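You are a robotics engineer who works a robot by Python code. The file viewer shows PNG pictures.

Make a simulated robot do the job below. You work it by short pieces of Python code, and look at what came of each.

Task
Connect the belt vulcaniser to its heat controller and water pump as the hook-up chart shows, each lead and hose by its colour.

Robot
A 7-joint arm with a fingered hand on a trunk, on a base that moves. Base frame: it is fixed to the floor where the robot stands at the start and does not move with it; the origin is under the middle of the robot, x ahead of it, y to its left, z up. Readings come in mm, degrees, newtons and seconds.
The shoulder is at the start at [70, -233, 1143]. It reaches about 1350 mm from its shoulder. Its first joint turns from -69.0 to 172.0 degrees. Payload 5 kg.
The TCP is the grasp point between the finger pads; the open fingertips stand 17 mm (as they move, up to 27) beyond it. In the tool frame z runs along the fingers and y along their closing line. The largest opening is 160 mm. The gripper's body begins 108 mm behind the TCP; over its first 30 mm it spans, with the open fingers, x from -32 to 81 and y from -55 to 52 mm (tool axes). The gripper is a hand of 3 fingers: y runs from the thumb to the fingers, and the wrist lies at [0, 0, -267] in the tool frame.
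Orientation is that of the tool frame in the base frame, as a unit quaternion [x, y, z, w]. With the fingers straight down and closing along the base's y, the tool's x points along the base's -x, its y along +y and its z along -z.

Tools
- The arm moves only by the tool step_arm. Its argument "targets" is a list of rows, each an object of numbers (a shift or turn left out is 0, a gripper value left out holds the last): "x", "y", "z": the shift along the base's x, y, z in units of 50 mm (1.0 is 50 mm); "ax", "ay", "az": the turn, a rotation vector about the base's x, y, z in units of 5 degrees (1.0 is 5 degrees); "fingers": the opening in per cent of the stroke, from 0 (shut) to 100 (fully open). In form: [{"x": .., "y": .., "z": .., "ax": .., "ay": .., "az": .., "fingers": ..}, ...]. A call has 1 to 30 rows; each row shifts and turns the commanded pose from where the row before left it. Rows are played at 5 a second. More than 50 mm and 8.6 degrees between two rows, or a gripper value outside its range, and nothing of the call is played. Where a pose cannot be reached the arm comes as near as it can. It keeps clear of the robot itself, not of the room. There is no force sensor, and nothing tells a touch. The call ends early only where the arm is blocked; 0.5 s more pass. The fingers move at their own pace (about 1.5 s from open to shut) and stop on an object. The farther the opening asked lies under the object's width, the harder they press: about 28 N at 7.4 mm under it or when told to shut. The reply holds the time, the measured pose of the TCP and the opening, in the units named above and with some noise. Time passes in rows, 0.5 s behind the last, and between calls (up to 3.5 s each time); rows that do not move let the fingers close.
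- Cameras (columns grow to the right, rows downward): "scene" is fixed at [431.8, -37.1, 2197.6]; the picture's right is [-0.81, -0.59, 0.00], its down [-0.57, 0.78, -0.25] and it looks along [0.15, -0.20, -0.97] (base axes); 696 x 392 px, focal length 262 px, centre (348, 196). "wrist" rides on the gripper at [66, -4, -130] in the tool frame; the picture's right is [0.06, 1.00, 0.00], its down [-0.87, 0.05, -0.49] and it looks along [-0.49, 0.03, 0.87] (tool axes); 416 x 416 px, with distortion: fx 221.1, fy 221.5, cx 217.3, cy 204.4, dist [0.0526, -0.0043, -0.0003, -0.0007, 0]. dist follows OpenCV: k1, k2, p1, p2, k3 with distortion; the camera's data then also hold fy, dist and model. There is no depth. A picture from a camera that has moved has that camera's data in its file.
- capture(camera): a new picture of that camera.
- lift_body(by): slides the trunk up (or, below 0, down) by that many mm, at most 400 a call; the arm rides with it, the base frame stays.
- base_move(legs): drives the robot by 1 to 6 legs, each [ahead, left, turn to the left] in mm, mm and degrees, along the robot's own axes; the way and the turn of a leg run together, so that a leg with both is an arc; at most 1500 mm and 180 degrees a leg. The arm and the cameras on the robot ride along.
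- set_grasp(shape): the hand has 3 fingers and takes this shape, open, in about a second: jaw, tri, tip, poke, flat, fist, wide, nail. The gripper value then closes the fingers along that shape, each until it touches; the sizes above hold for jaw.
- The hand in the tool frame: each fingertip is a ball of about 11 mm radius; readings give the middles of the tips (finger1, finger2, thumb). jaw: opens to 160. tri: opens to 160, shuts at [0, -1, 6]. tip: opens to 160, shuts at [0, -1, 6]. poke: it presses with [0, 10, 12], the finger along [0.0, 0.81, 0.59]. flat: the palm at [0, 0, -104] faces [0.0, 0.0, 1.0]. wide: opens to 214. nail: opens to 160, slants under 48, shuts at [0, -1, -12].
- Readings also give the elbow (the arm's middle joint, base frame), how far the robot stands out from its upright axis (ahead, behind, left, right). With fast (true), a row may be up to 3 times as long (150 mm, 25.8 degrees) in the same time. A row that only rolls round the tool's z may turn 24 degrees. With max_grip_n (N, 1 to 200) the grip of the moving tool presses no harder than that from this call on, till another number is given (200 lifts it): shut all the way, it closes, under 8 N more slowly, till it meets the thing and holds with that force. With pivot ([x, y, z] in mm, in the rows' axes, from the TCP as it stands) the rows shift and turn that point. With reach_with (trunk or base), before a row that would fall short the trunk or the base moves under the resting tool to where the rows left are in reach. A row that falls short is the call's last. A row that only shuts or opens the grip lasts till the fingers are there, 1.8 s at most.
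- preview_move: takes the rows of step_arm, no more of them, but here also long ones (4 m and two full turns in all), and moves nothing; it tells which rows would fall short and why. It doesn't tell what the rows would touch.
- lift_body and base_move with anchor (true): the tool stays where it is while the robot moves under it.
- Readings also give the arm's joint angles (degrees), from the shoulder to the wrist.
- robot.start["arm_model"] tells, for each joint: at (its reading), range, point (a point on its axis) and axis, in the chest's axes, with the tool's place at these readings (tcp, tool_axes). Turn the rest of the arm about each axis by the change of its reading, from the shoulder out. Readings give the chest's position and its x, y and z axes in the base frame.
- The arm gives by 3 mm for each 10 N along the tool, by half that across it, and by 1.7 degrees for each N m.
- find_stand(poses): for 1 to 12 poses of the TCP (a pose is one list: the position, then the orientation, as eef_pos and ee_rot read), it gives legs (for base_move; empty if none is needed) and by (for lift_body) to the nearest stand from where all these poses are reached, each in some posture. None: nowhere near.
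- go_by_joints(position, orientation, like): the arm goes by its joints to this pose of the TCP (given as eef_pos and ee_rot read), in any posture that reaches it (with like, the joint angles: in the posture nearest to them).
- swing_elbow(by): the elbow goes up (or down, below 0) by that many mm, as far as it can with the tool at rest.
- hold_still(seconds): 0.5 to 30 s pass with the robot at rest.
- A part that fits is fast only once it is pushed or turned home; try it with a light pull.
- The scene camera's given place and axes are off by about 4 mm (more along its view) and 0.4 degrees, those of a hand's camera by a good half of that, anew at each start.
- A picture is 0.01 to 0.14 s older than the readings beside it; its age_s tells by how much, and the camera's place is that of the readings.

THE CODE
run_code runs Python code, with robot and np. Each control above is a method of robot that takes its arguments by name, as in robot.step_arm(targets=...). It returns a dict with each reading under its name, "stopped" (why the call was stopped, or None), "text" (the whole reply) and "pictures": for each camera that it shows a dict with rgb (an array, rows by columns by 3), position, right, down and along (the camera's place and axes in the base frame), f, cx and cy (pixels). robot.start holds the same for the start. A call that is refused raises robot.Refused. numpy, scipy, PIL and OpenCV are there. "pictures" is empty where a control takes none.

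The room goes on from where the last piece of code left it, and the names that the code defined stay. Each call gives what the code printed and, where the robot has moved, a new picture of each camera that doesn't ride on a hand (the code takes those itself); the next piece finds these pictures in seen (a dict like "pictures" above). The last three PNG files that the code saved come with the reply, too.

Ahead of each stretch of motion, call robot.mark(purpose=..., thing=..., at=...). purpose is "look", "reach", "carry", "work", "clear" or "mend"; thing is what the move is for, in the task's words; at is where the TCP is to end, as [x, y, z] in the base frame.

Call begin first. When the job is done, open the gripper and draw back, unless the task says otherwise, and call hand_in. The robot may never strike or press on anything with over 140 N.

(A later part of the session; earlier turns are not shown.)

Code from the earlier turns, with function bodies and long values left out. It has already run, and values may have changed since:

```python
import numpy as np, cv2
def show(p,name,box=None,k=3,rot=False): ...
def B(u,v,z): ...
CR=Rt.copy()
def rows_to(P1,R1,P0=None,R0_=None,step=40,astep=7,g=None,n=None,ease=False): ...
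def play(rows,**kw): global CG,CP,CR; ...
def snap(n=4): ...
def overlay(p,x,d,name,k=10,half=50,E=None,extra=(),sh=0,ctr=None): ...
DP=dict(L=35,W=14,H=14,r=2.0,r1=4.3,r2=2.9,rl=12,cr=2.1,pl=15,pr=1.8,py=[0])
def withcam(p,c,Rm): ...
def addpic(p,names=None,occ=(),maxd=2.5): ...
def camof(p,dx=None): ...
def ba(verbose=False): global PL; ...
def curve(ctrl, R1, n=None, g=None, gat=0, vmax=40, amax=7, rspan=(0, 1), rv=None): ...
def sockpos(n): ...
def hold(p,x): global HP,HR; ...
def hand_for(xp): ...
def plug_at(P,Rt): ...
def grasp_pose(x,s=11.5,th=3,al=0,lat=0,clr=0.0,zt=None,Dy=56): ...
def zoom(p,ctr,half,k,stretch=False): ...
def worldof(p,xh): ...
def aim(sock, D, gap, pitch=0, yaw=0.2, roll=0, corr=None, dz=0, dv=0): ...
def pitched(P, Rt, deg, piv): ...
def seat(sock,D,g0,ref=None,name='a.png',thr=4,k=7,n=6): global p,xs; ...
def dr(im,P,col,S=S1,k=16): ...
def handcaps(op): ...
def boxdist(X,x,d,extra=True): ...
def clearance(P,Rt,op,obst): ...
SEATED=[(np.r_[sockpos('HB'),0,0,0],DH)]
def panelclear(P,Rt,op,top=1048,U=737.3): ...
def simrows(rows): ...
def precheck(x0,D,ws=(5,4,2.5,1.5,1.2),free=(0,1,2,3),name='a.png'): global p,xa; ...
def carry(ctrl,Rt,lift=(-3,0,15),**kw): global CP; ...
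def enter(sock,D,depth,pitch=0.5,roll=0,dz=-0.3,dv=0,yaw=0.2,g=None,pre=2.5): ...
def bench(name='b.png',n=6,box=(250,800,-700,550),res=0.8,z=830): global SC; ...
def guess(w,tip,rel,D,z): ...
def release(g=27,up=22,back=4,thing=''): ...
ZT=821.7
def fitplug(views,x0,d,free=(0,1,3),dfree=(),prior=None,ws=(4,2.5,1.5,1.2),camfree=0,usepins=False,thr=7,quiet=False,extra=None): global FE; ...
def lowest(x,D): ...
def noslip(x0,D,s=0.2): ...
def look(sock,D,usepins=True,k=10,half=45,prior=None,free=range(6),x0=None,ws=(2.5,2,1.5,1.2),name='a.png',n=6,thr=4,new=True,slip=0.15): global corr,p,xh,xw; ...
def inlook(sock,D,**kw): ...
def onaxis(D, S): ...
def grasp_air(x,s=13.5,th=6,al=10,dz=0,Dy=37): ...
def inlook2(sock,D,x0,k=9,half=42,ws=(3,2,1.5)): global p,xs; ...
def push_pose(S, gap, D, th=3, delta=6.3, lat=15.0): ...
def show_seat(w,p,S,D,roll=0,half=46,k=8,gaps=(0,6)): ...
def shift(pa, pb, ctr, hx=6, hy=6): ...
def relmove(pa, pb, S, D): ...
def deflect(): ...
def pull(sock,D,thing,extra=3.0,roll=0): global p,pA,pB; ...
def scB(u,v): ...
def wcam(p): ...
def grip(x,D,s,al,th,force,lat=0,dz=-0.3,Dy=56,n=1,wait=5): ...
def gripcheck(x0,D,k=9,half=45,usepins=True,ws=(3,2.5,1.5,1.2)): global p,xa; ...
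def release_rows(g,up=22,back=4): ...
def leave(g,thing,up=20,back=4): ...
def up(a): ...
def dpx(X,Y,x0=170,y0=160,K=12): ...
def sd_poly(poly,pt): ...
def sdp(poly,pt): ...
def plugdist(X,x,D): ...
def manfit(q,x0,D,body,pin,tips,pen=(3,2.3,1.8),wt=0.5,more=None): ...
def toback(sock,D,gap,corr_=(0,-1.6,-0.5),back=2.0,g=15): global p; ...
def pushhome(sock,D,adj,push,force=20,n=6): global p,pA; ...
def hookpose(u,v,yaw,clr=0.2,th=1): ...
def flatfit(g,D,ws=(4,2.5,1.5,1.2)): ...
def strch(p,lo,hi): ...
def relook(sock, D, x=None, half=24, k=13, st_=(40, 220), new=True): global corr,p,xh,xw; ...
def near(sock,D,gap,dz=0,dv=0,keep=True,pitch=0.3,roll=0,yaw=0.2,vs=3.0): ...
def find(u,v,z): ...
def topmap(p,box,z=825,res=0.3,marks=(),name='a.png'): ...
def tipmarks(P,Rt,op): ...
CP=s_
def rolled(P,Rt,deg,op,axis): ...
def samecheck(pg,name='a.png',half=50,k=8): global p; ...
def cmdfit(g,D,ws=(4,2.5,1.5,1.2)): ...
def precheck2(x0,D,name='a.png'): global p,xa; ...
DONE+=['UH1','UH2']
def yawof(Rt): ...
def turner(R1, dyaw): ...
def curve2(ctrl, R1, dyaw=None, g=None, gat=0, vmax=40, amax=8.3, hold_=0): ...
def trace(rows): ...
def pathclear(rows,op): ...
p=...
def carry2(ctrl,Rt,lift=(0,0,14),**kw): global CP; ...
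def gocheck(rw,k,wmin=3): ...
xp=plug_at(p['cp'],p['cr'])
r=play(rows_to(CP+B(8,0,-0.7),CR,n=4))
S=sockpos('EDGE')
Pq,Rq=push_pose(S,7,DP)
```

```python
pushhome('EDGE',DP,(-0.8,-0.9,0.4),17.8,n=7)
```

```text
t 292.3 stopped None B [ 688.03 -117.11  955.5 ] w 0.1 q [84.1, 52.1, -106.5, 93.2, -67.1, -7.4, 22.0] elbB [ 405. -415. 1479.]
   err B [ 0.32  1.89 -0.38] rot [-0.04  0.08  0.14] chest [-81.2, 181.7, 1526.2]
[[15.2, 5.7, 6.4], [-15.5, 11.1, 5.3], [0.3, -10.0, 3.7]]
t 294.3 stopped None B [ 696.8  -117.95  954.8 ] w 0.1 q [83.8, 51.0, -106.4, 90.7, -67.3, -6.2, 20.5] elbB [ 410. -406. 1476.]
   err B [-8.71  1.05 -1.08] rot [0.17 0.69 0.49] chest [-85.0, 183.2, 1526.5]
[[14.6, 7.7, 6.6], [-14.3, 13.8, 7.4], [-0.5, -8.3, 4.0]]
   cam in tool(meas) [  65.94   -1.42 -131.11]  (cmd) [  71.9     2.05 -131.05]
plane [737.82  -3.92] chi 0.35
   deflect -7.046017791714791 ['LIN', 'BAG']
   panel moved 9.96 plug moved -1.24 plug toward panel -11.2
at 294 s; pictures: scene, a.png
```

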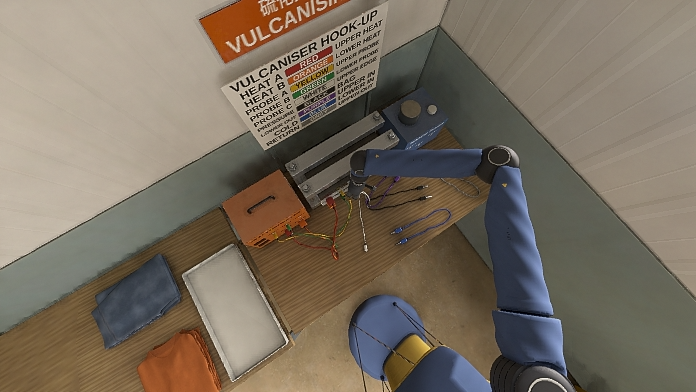

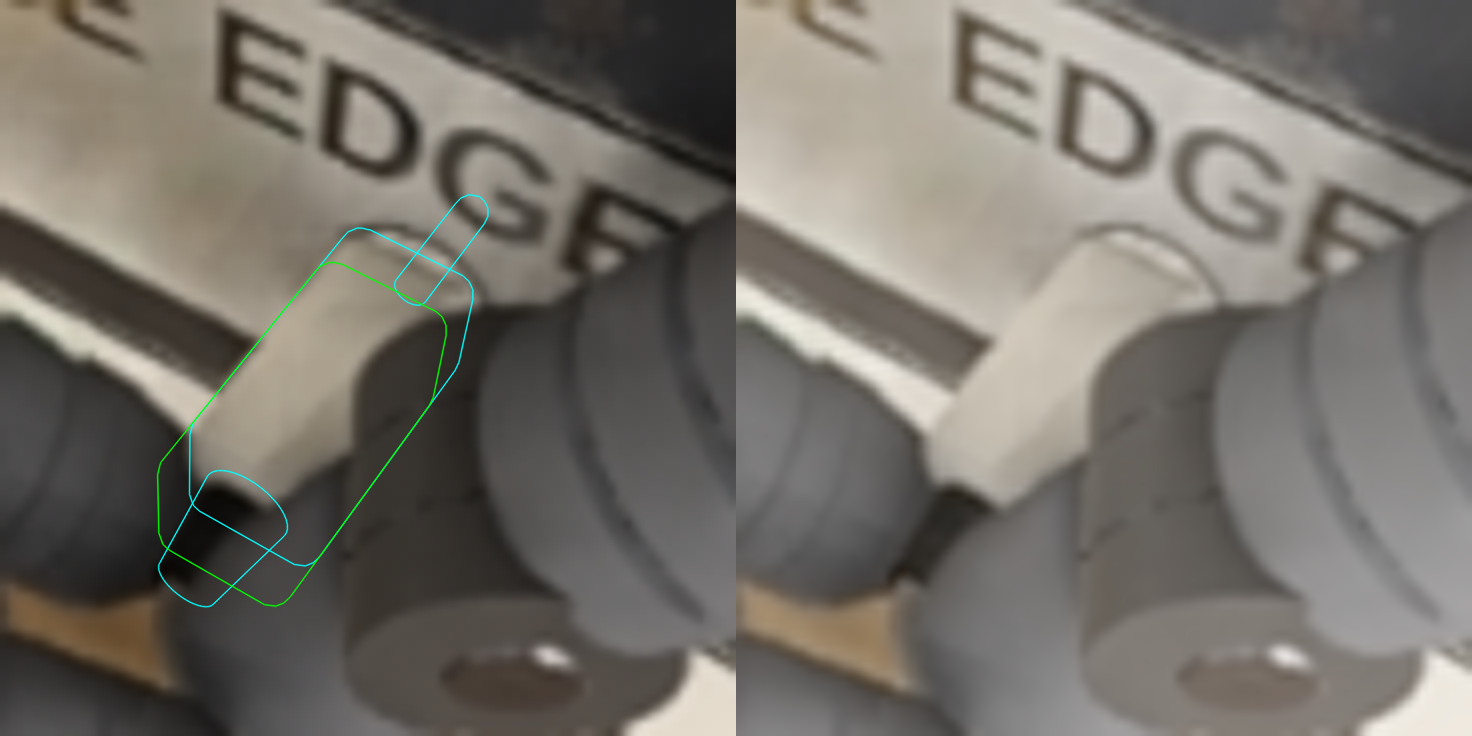

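```python
pull('EDGE',DP,'white lead plug in UPPER EDGE',extra=3.5)
bench(box=(300,800,-450,300),res=0.5,n=8)
```

```text
t 295.1 stopped None B [ 695.62 -116.26  955.1 ] w 0.1 q [83.9, 51.4, -106.8, 91.7, -66.7, -7.0, 21.2] elbB [ 412. -406. 1481.]
   err B [ 0.65  2.74 -0.78] rot [-0.05  0.08  0.37] chest [-81.6, 182.2, 1528.8]
   cam in tool(meas) [  65.33   -3.91 -130.06]  (cmd) [  63.25   -2.27 -129.34]
plane [737.86  -4.12] chi 0.35
   panel moved 1.67 plug moved 1.42 plug toward panel -0.25
   deflection now 1.8
at 295 s; pictures: scene, a.png, b.png
```

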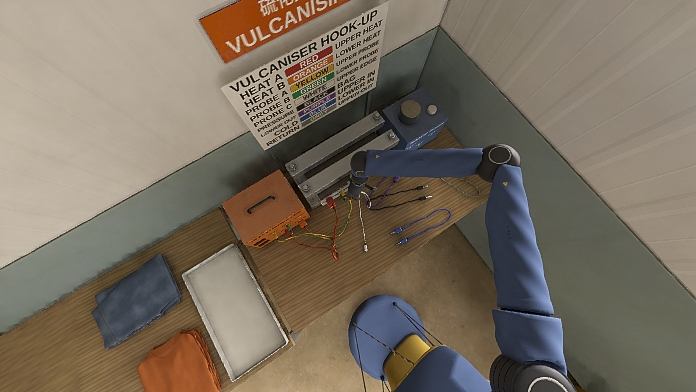

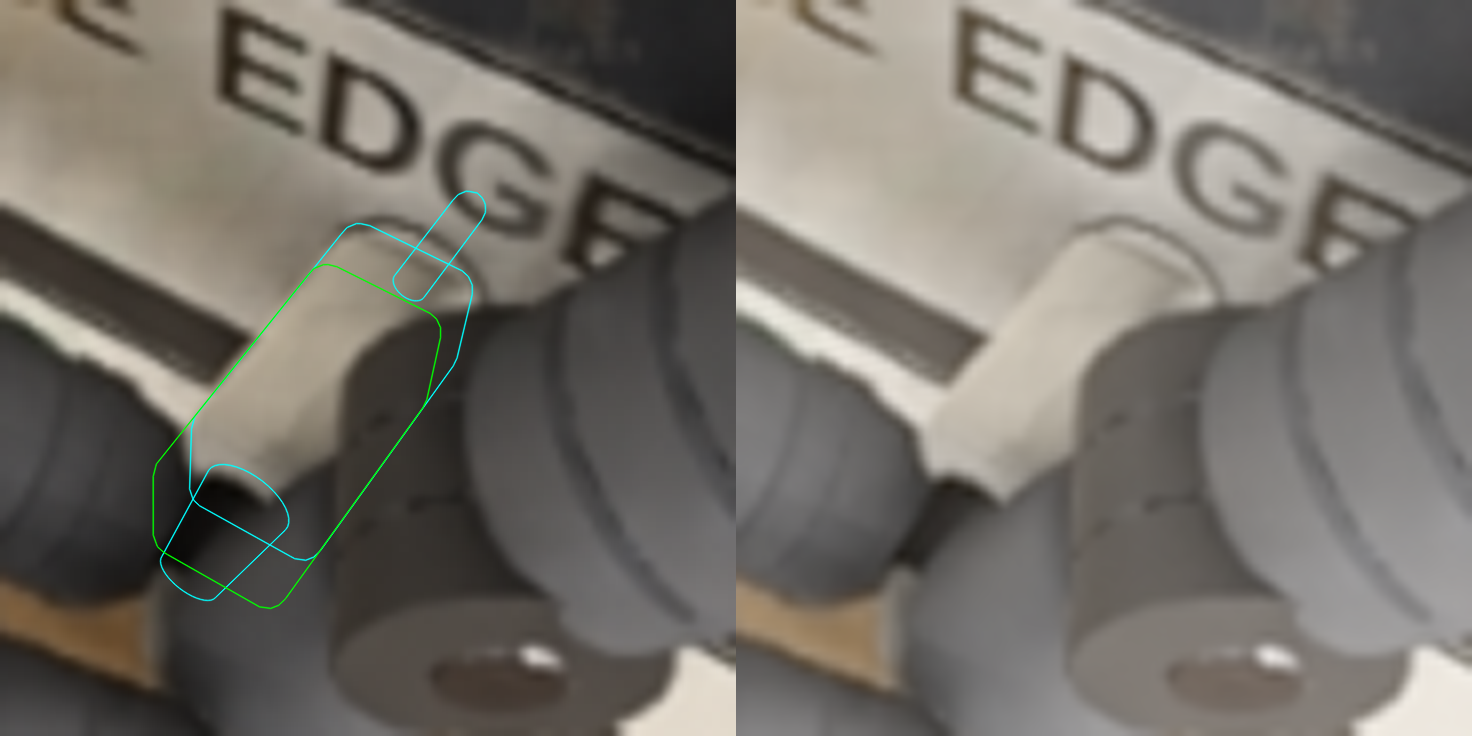

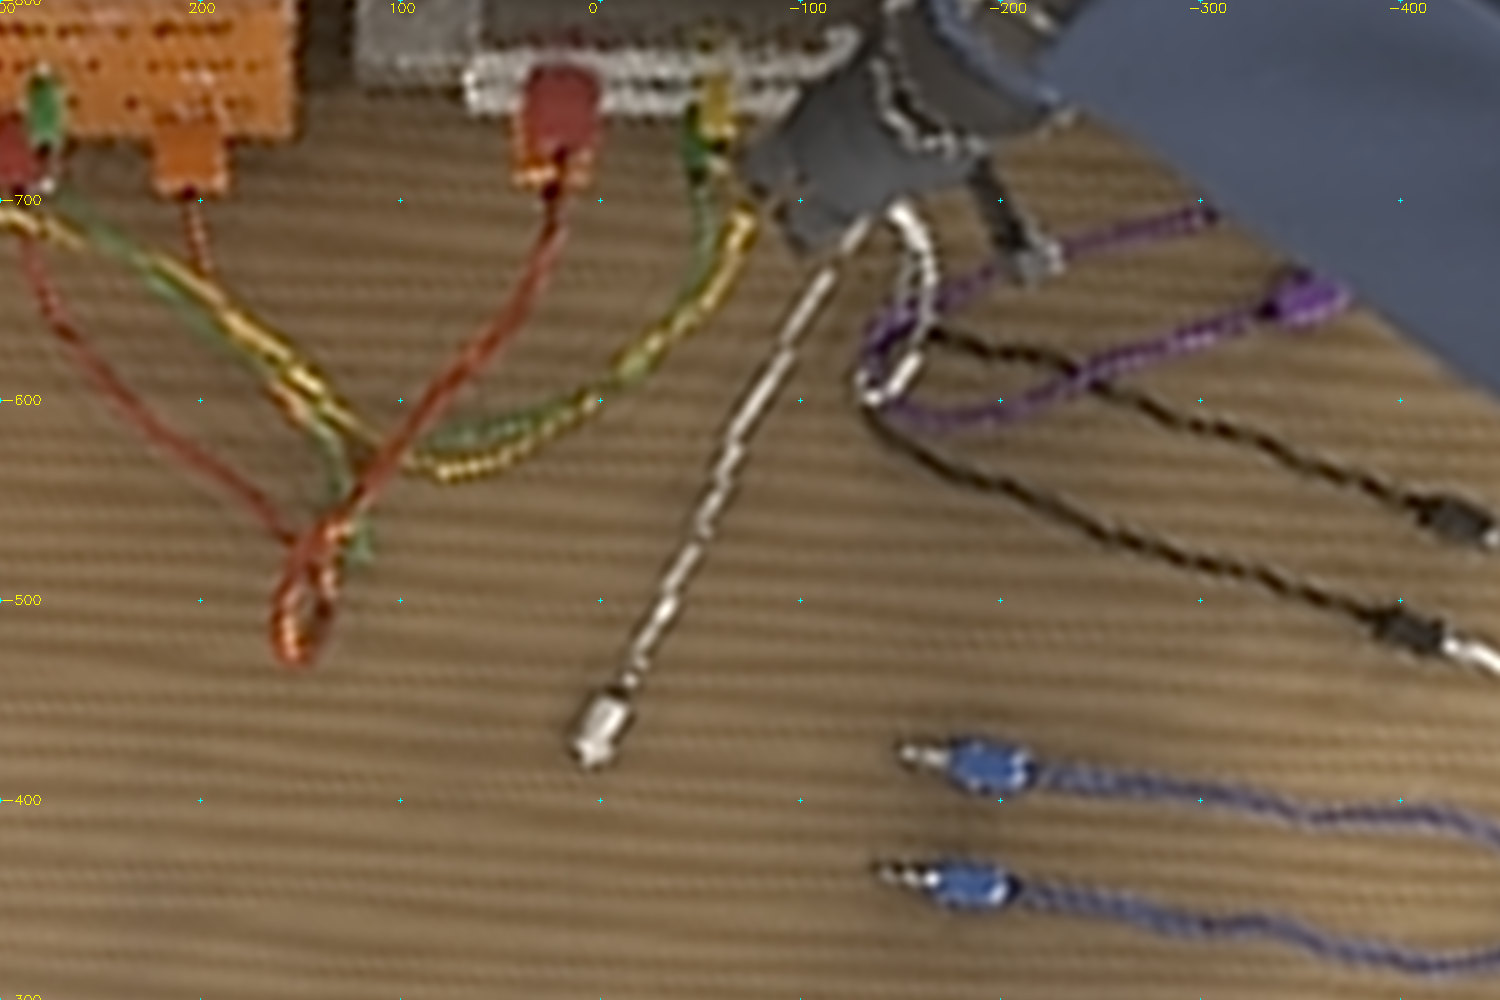

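```python
DONE+=['EDGE'];SEATED.append((np.r_[sockpos('EDGE'),0,0,0],DP))
r=leave(15,'white lead plug in UPPER EDGE',up=22,back=4)
g1=np.array([428,-3,828.6,155,0,0.]);Pg,Rg=grasp_pose(g1,s=2.7,al=3,th=1,clr=-2,Dy=33);Pp=Pg+B(0,0,40)
rw=curve2([CP+B(-130,0,25),Pp+B(20,-10,130),Pp],Rg,dyaw=yawof(Rg)-yawof(CR),g=14,gat=3,hold_=1)
m=pathclear(rw,24);print(m)
if min(m)>5:
    robot.mark(purpose='reach',thing='other white lead plug',at=Pg.tolist())
    r=play(rw);p=snap();show(p,'a.png',rot=True)
```

```text
t 297.0 stopped None B [ 691.26 -115.77  978.2 ] w 24.8 q [85.1, 52.4, -105.9, 93.7, -68.5, -6.9, 22.3] elbB [ 405. -415. 1489.]
   err B [0.3  3.23 0.32] rot [ 0.21 -0.18  0.04] chest [-81.9, 182.2, 1528.8]
[15, 23, 30, 39, 51, 67, 84, 99, 99, 99, 99, 99, 99, 99, 179, 189, 190, 190, 192]
t 301.3 stopped None B [443.24  -8.03 875.8 ] w 21.2 q [80.9, 47.8, -118.2, 117.3, -60.6, -20.4, -81.7] elbB [ 425. -381. 1442.]
   err B [-0.39  1.82 -0.98] rot [ 0.05 -0.11  0.09] chest [-81.2, 182.3, 1522.5]
   cam in tool(meas) [  65.27   -4.62 -129.35]  (cmd) [  64.05   -6.08 -128.45]
at 301 s; pictures: scene, a.png
```

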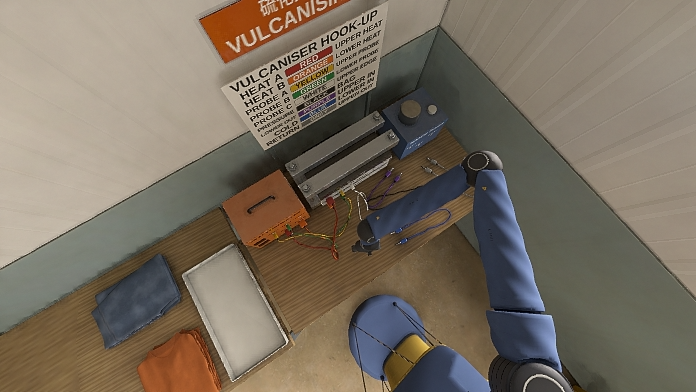

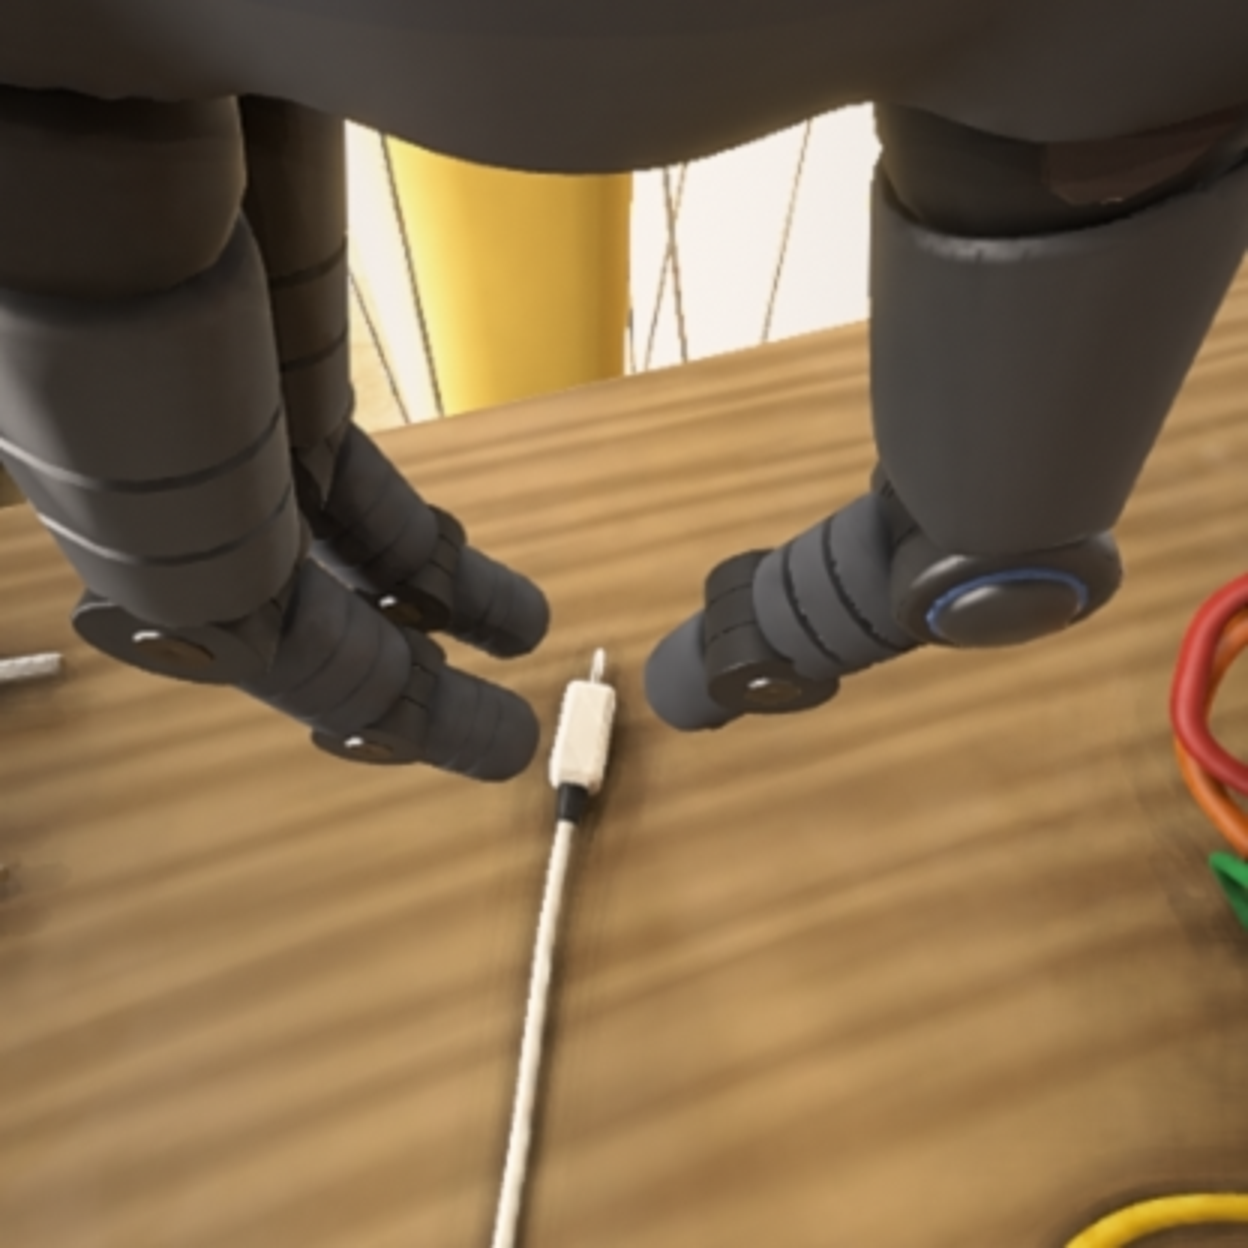

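```python
w=wcam(p);gA=guess(w,(600,649),(567,820),DP,828.6)
x6,d=fitplug([w],gA,DP,free=range(6),ws=(4,2.5,1.5,1.2),usepins=True,extra=lambda x:np.array([(lowest(x,DP)-ZT)/0.3]))
xa=cmdfit(gA,DP)
if abs(x6[5])<12:
    Pg,Rg=grasp_pose(xa,s=2.5,al=3,th=1,clr=-2.0,Dy=33)
    r=play(curve([Pg+B(0,0,20),Pg],Rg,vmax=16,rspan=(0,.6)))
    precheck2(xa,DP)
else: overlay(w,x6,DP,'a.png',9,45,None)
```

```text
len 52.2
fit [427.99  -2.79 829.26 151.28   0.86  -2.01] {} rms 0.13 n 170 sd [0.17 0.09 0.49 0.26 0.93 0.77]
fit [428.5  -5.  829.9 151.2   0.    0. ] {} rms 0.18 n 167 sd [0.11 0.09 0.26]
t 302.6 stopped None B [443.85 -11.32 838.2 ] w 22.0 q [77.9, 47.0, -119.0, 114.0, -57.4, -21.6, -80.7] elbB [ 425. -376. 1421.]
   err B [0.39 1.45 1.42] rot [-0.11 -0.09 -0.32] chest [-83.3, 183.3, 1524.0]
   cam in tool(meas) [  65.16   -4.86 -129.31]  (cmd) [  64.59   -6.09 -130.86]
fit [428.81  -5.57 827.48 151.48   0.     0.  ] {} rms 0.2 n 181 sd [0.09 0.07 0.2 ]
   tips in plug frame [[-31.9, 19.6, 3.2], [-1.7, 21.9, 2.2], [-15.3, -23.3, 4.4]]
at 303 s; pictures: scene, a.png
```

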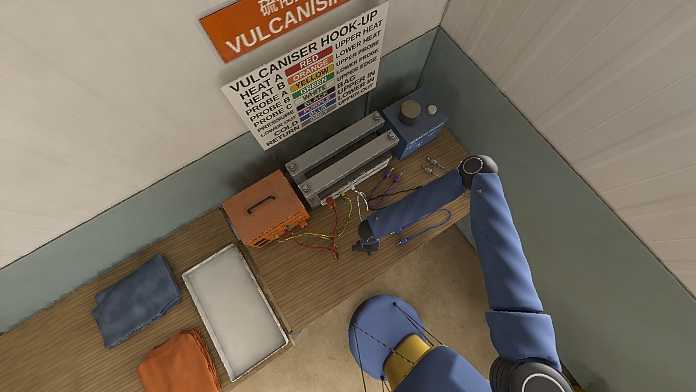

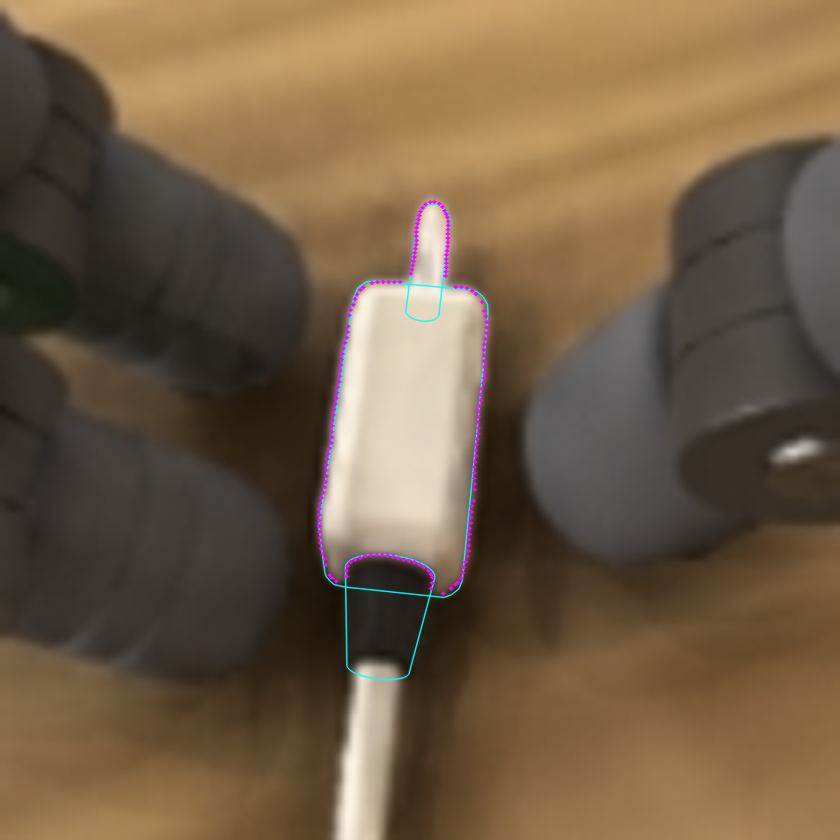

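```python
grip(xa,DP,s=2.4,al=3,th=1,force=9,dz=-0.6,Dy=33,wait=4,lat=0.0)
gripcheck(xa,DP);pg=p
```

```text
adjust [ 0.27 -0.45 -0.6 ] 0.3
t 304.0 stopped None B [444.96 -11.44 837.9 ] w 10.5 q [77.8, 47.2, -119.0, 114.1, -57.0, -21.8, -81.1] elbB [ 421. -379. 1420.]
   err B [1.24 1.79 1.72] rot [ 0.35 -0.34 -0.35] chest [-82.9, 183.3, 1523.9]
[[14.2, 15.4, 5.5], [-14.5, 13.8, 6.5], [0.0, -17.0, 3.8]]
   cam in tool(meas) [  63.9    -5.34 -130.31]  (cmd) [  63.88   -6.05 -132.25]
fit [429.1   -3.52 827.56 148.34   1.02  -4.12] {} rms 0.13 n 113 sd [0.18 0.1  0.36 0.25 0.63 1.06]
   tips in plug frame [[-33.2, 14.1, 4.5], [-4.5, 15.7, 3.6], [-15.6, -16.6, 3.9]]
at 304 s; pictures: scene, a.png
```

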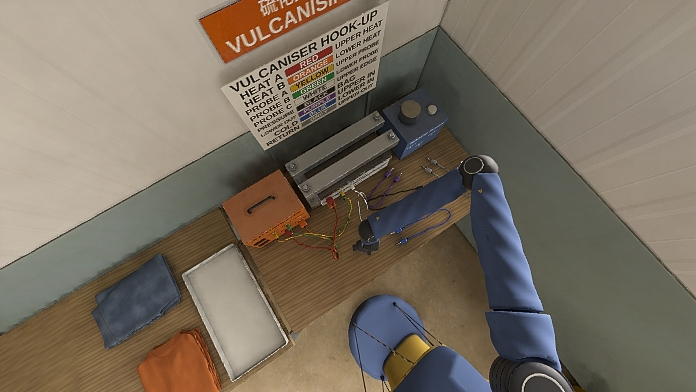

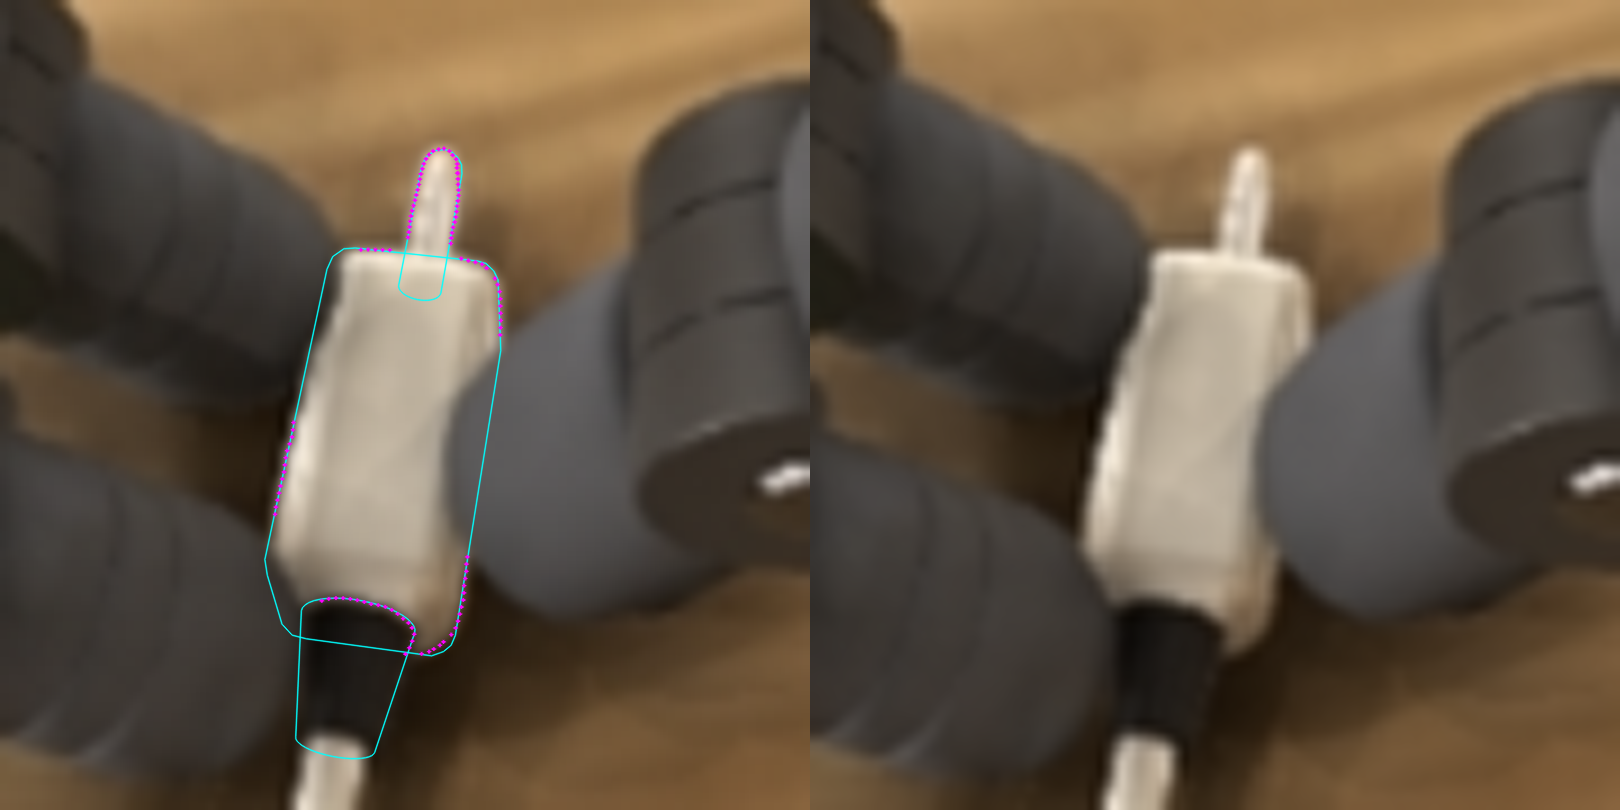

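```python
Pt,Rt=aim('PC',DP,7,pitch=0.0,dz=0.6,dv=-1.5)
rw=carry2([CP+B(0,15,170),B(490,110,1020),Pt+B(-130,-10,20),Pt+B(-40,0,0),Pt],Rt,dyaw=yawof(Rt)-yawof(CR),vmax=30,hold_=1)
print(len(rw),pathclear(rw,10),clearance(Pt+B(14,0,0),Rt,24,SEATED))
robot.mark(purpose='carry',thing='white lead plug to PROBE C',at=Pt.tolist())
ok=gocheck(rw,9)
samecheck(pg,'d.png');show(p,'c.png',rot=True,k=2)
```

```text
24 [194, 194, 194, 194, 196, 194, 187, 181, 99, 99, 99, 99, 99, 99, 99, 99, 95, 80, 66, 54, 44, 35, 24, 14] [54.1, 116.4, 183.9, 71.8, 89.0, 157.9, 22.4, 82.4, 216.6]
t 306.4 stopped None B [456.78  21.08 946.4 ] w 9.7 q [83.7, 46.8, -112.2, 119.9, -68.5, -15.7, -35.7] elbB [ 430. -372. 1467.]
   err B [1.1  2.29 2.69] rot [-0.02  0.08  0.05] chest [-81.8, 182.6, 1525.6]
[[14.2, 15.4, 5.5], [-14.5, 13.8, 6.5], [-0.6, -16.8, 5.4]]
t 309.9 stopped None B [700.41 186.26 950.8 ] w 9.6 q [79.9, 27.8, -98.6, 81.8, -72.0, -5.4, 57.7] elbB [ 499. -201. 1423.]
   err B [1.3  2.84 1.23] rot [-0.2   0.1  -0.03] chest [-78.6, 184.0, 1520.1]
[[14.2, 15.4, 5.5], [-15.1, 14.9, 6.3], [-0.6, -16.8, 5.4]]
   cam in tool(meas) [  67.58   -3.82 -129.94]  (cmd) [  65.69   -0.59 -131.12]
at 310 s; pictures: scene, d.png, c.png
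```

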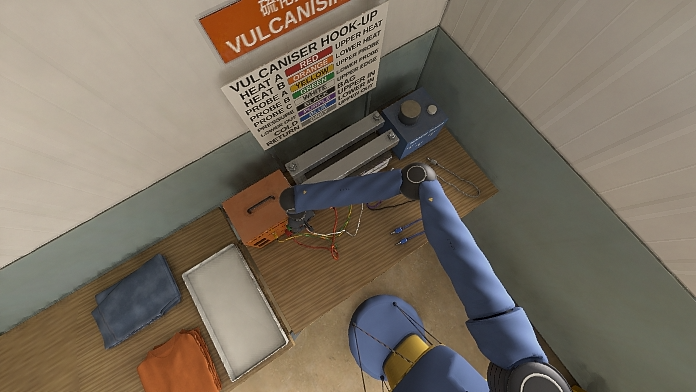

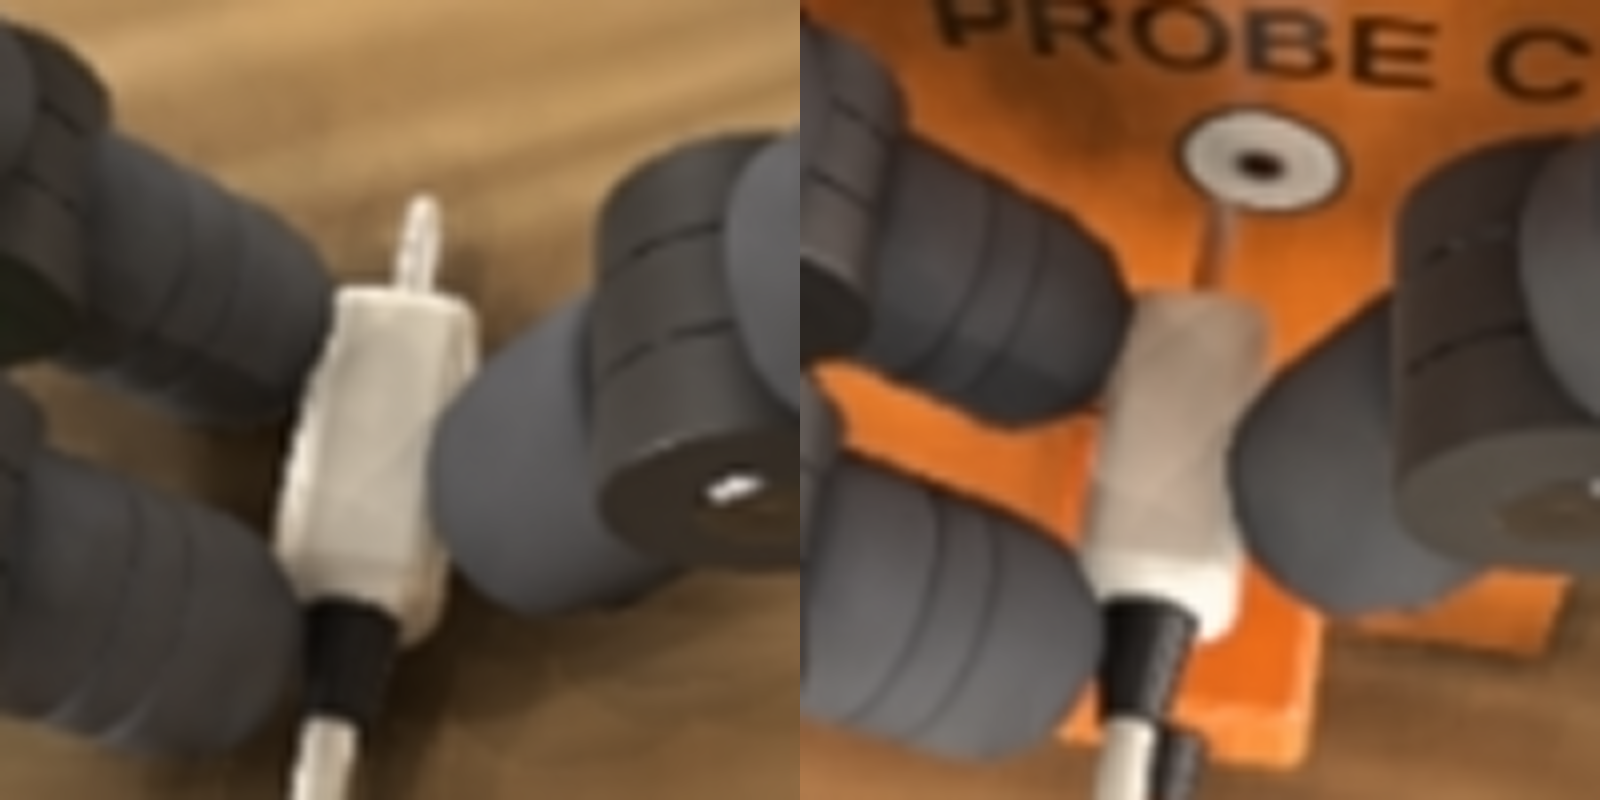

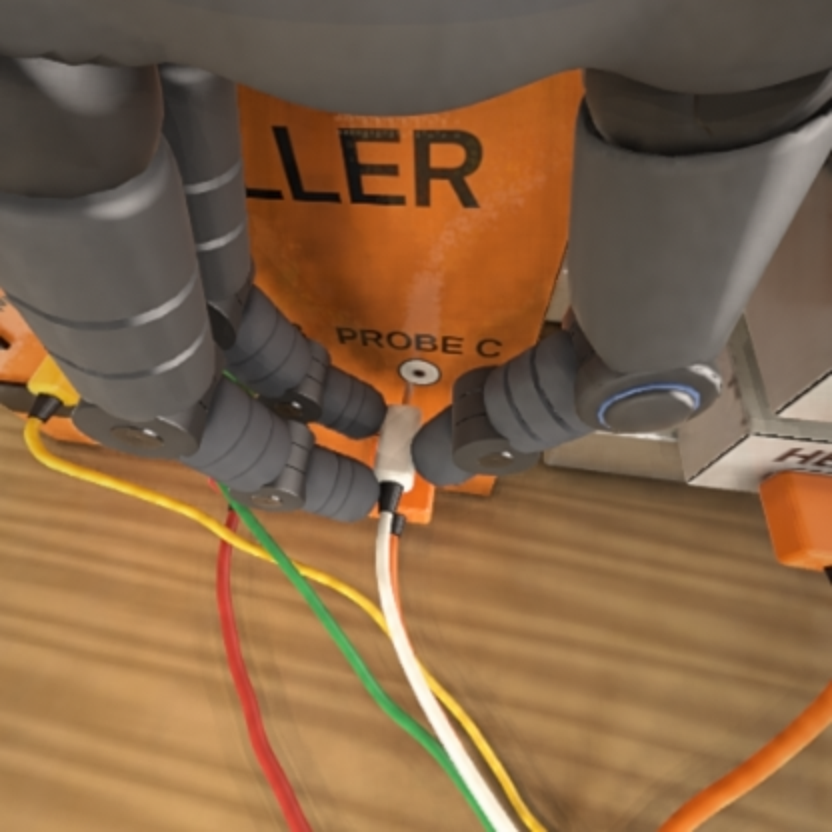

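```python
xp=plug_at(p['cp'],p['cr']);relook('PC',DP,xp+[0,0.1,-0.2,0,0,0],new=False)
robot.mark(purpose='work',thing='white lead plug into PROBE C',at=(CP+B(14,0,0)).tolist())
near('PC',DP,0.8,dz=0.7)
relook('PC',DP)
```

```text
plane [737.85  -4.11] chi 0.36
   holes ['PC'] corr [1.2  3.53 1.34] tip-sock [-5.8   2.2   1.75] [ 0.34 -0.05 -0.13]
   move [ 5.   -2.16 -1.06]
t 310.9 stopped None B [703.75 184.21 950.1 ] w 9.6 q [79.9, 27.8, -98.6, 81.2, -71.8, -5.3, 57.0] elbB [ 501. -199. 1427.]
   err B [-0.35  2.96  1.59] rot [-0.2  0.1  0.1] chest [-78.8, 184.0, 1520.1]
[[14.2, 15.4, 5.5], [-15.1, 14.9, 6.3], [-0.6, -16.8, 5.4]]
   cam in tool(meas) [  66.14   -4.98 -129.61]  (cmd) [  65.85   -1.56 -131.14]
   holes [] corr [0.03 2.59 1.22] tip-sock [-1.97 -0.9   0.56] [ 0.38 -0.1  -0.16]
at 311 s; pictures: scene, a.png
```

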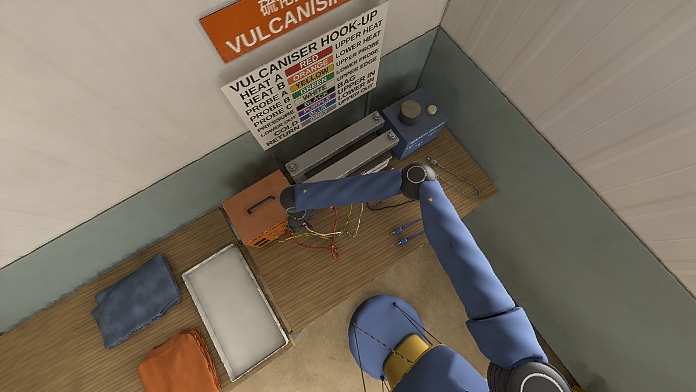

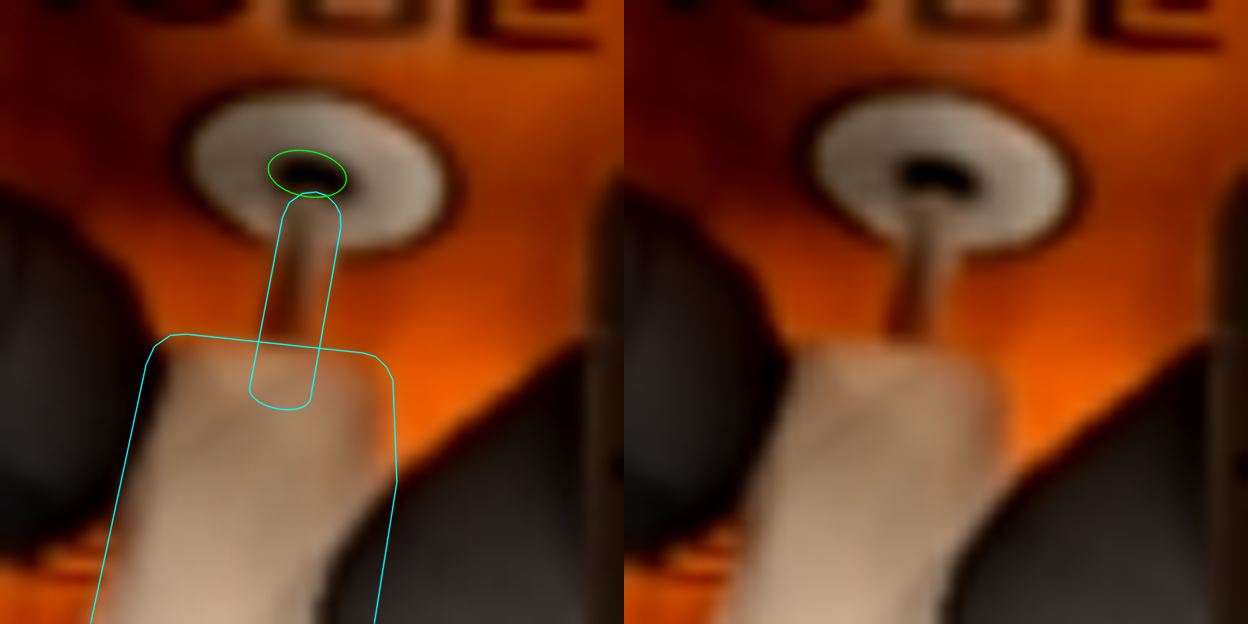

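```python
import inspect
r=play(rows_to(CP+B(4.2,0,0.2),CR,n=2));print(r['fingertips'])
relook('PC',DP)
```

```text
t 311.8 stopped None B [707.81 184.79 948.9 ] w 9.7 q [79.9, 27.7, -98.6, 80.6, -71.8, -5.1, 56.7] elbB [ 505. -198. 1423.]
   err B [-0.49  3.54  0.19] rot [-0.2  0.1  0.1] chest [-80.0, 185.1, 1519.9]
[[14.2, 15.4, 5.5], [-15.5, 14.0, 5.8], [-0.1, -16.9, 4.9]]
   cam in tool(meas) [  66.82   -4.25 -130.77]  (cmd) [  66.62   -0.34 -130.86]
   holes [] corr [-0.39  3.38  0.46] tip-sock [ 1.81 -0.13  0.01] [ 0.32 -0.07 -0.16]
at 312 s; pictures: scene, a.png
```

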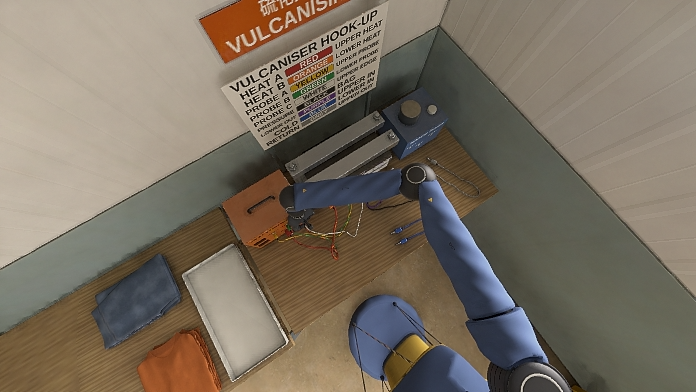

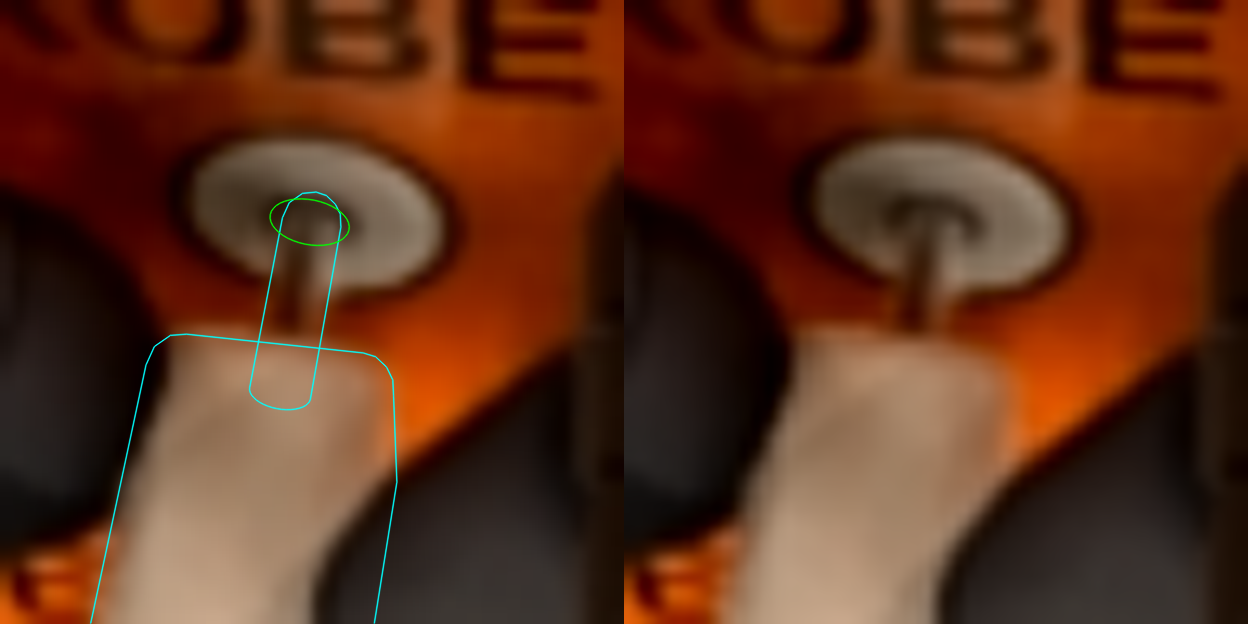

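```python
r=play(rows_to(CP+B(6.2,0,0),CR,n=3));print(r['fingertips'])
relook('PC',DP);print(deflect())
```

```text
t 313.0 stopped None B [710.94 184.16 948.9 ] w 9.8 q [79.9, 27.3, -98.6, 79.6, -71.8, -4.8, 56.0] elbB [ 504. -195. 1425.]
   err B [-3.56  2.91  0.19] rot [-0.2   0.1  -0.03] chest [-80.4, 185.3, 1519.9]
[[14.2, 15.4, 5.5], [-15.5, 14.0, 5.8], [-0.1, -16.9, 4.9]]
   cam in tool(meas) [  64.77   -5.79 -131.36]  (cmd) [  67.71   -2.03 -131.49]
   holes [] corr [-2.48  2.04  0.64] tip-sock [ 5.92 -1.47  0.17] [ 0.28 -0.11 -0.2 ]
-2.1878248502044864
at 313 s; pictures: scene, a.png
```

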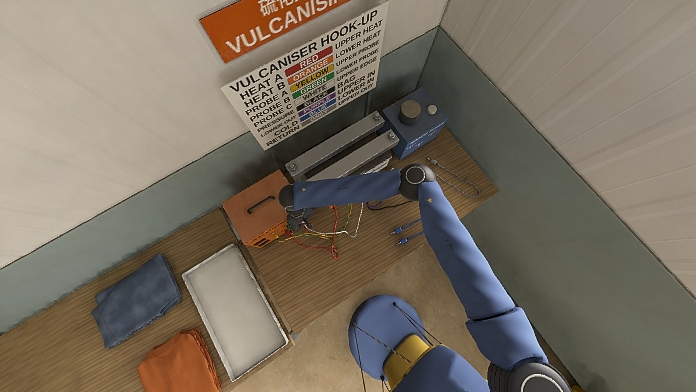

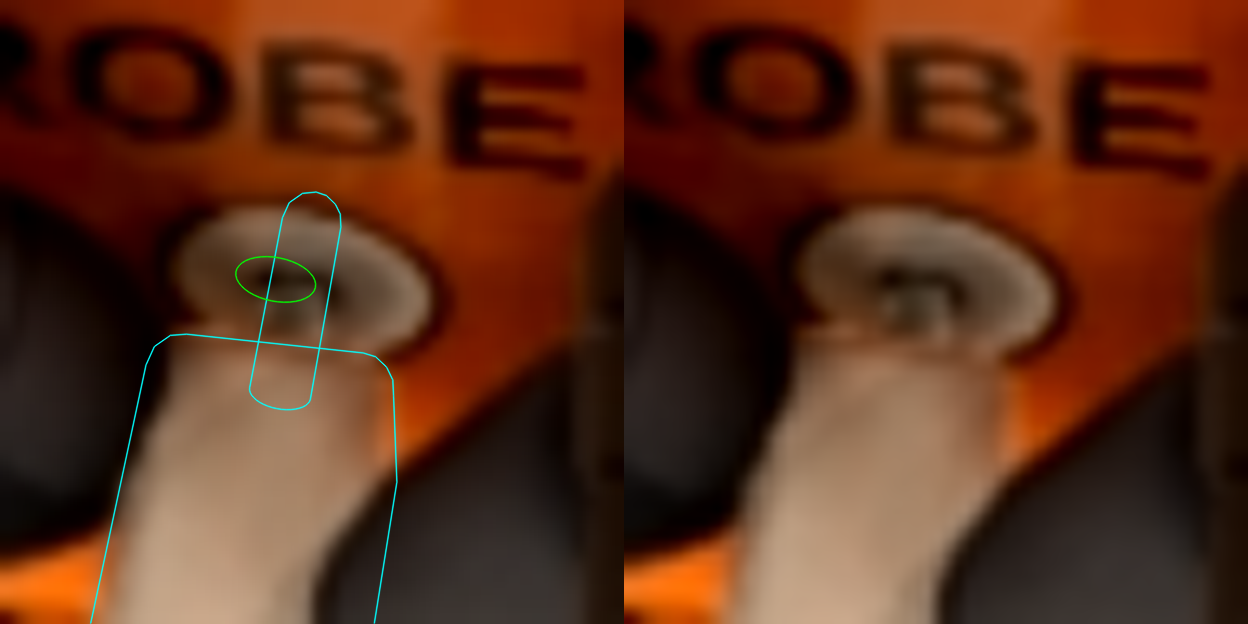

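```python
toback('PC',DP,7.0,corr_=(1,-3,-1.2))
```

```text
t 315.3 stopped None B [685.49 180.48 944.5 ] w 23.1 q [82.1, 26.9, -103.7, 85.5, -71.2, -8.8, 39.9] elbB [ 508. -190. 1441.]
   err B [-0.95  2.43  0.63] rot [ 0.   -0.03  0.14] chest [-79.9, 184.1, 1520.8]
   cam in tool(meas) [  65.93   -3.27 -130.45]  (cmd) [  65.59   -0.86 -131.09]
fit [731.53 184.68 939.49   0.8    3.69   2.4 ] {} rms 0.15 n 167 sd [0.42 0.12 0.3  0.39 1.24 0.94]
   holes [] face-sock [-5.56 -0.37 -0.51]
   tips [[-69.5, 9.0, 2.5], [-43.4, 22.5, 1.5], [-35.2, -24.6, 2.7]]
at 315 s; pictures: scene, a.png
```

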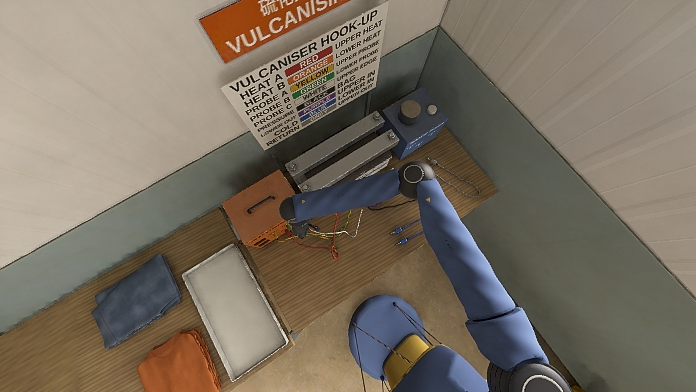

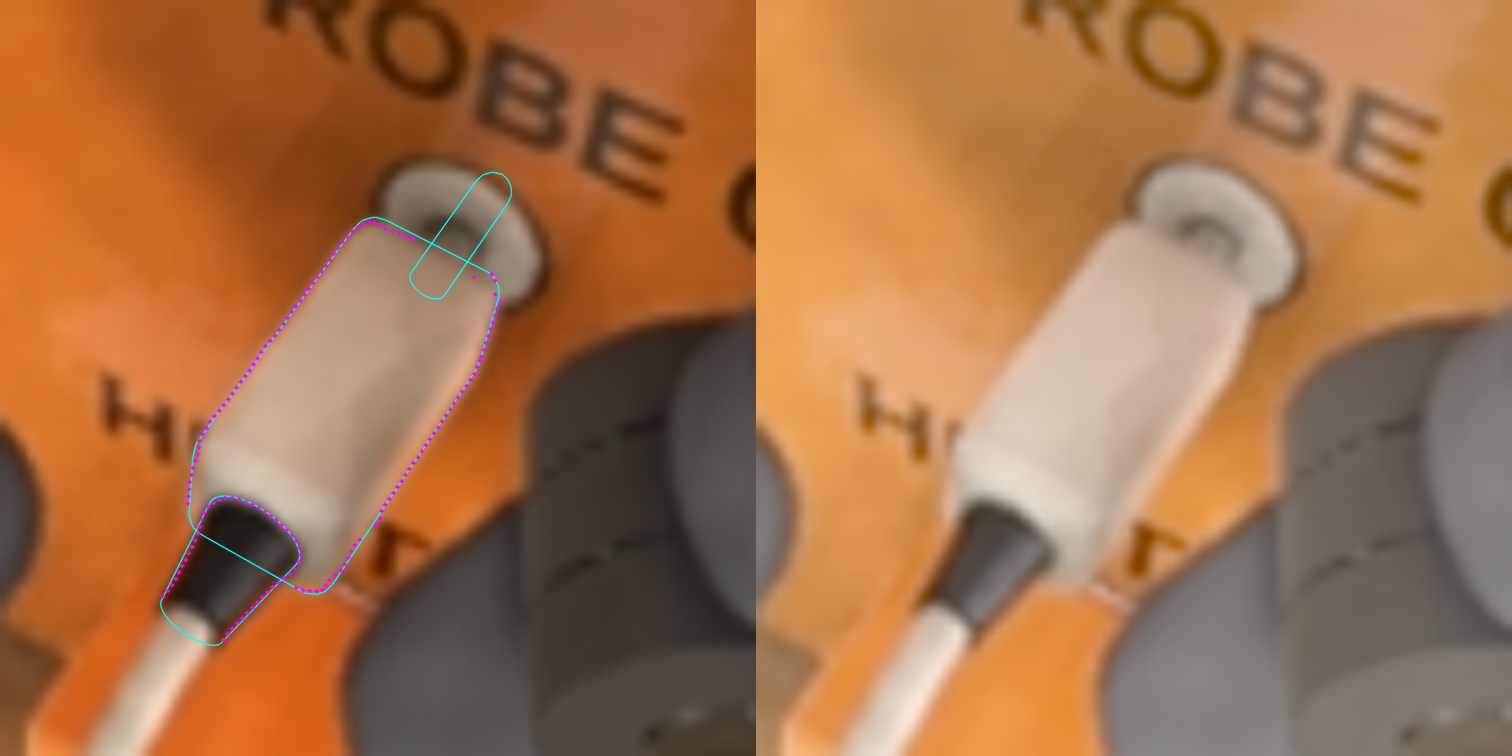

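```python
pushhome('PC',DP,(1,0.0,-0.5),16,n=7)
```

```text
t 317.0 stopped None B [687.09 179.92 943.5 ] w 0.0 q [82.1, 26.9, -103.6, 85.2, -71.2, -8.7, 39.7] elbB [ 505. -193. 1444.]
   err B [-0.34  1.87  0.13] rot [ 0.   -0.03  0.14] chest [-79.9, 184.0, 1520.8]
[[14.3, 6.4, 6.2], [-14.7, 10.2, 6.8], [0.3, -10.5, 3.8]]
t 318.9 stopped None B [695.98 180.73 943.5 ] w 0.0 q [82.0, 26.1, -103.6, 82.9, -71.2, -7.6, 37.7] elbB [ 506. -183. 1440.]
   err B [-7.45  2.68  0.13] rot [-0.09  0.44  0.48] chest [-83.7, 185.3, 1522.1]
[[15.0, 5.4, 4.7], [-15.0, 12.7, 7.3], [-0.4, -6.8, 3.8]]
   cam in tool(meas) [  65.8    -5.03 -130.44]  (cmd) [  69.99    0.02 -131.41]
   deflect -5.3786274545075665 []
   panel moved 10.08 plug moved 3.56 plug toward panel -6.52
at 319 s; pictures: scene, a.png
```

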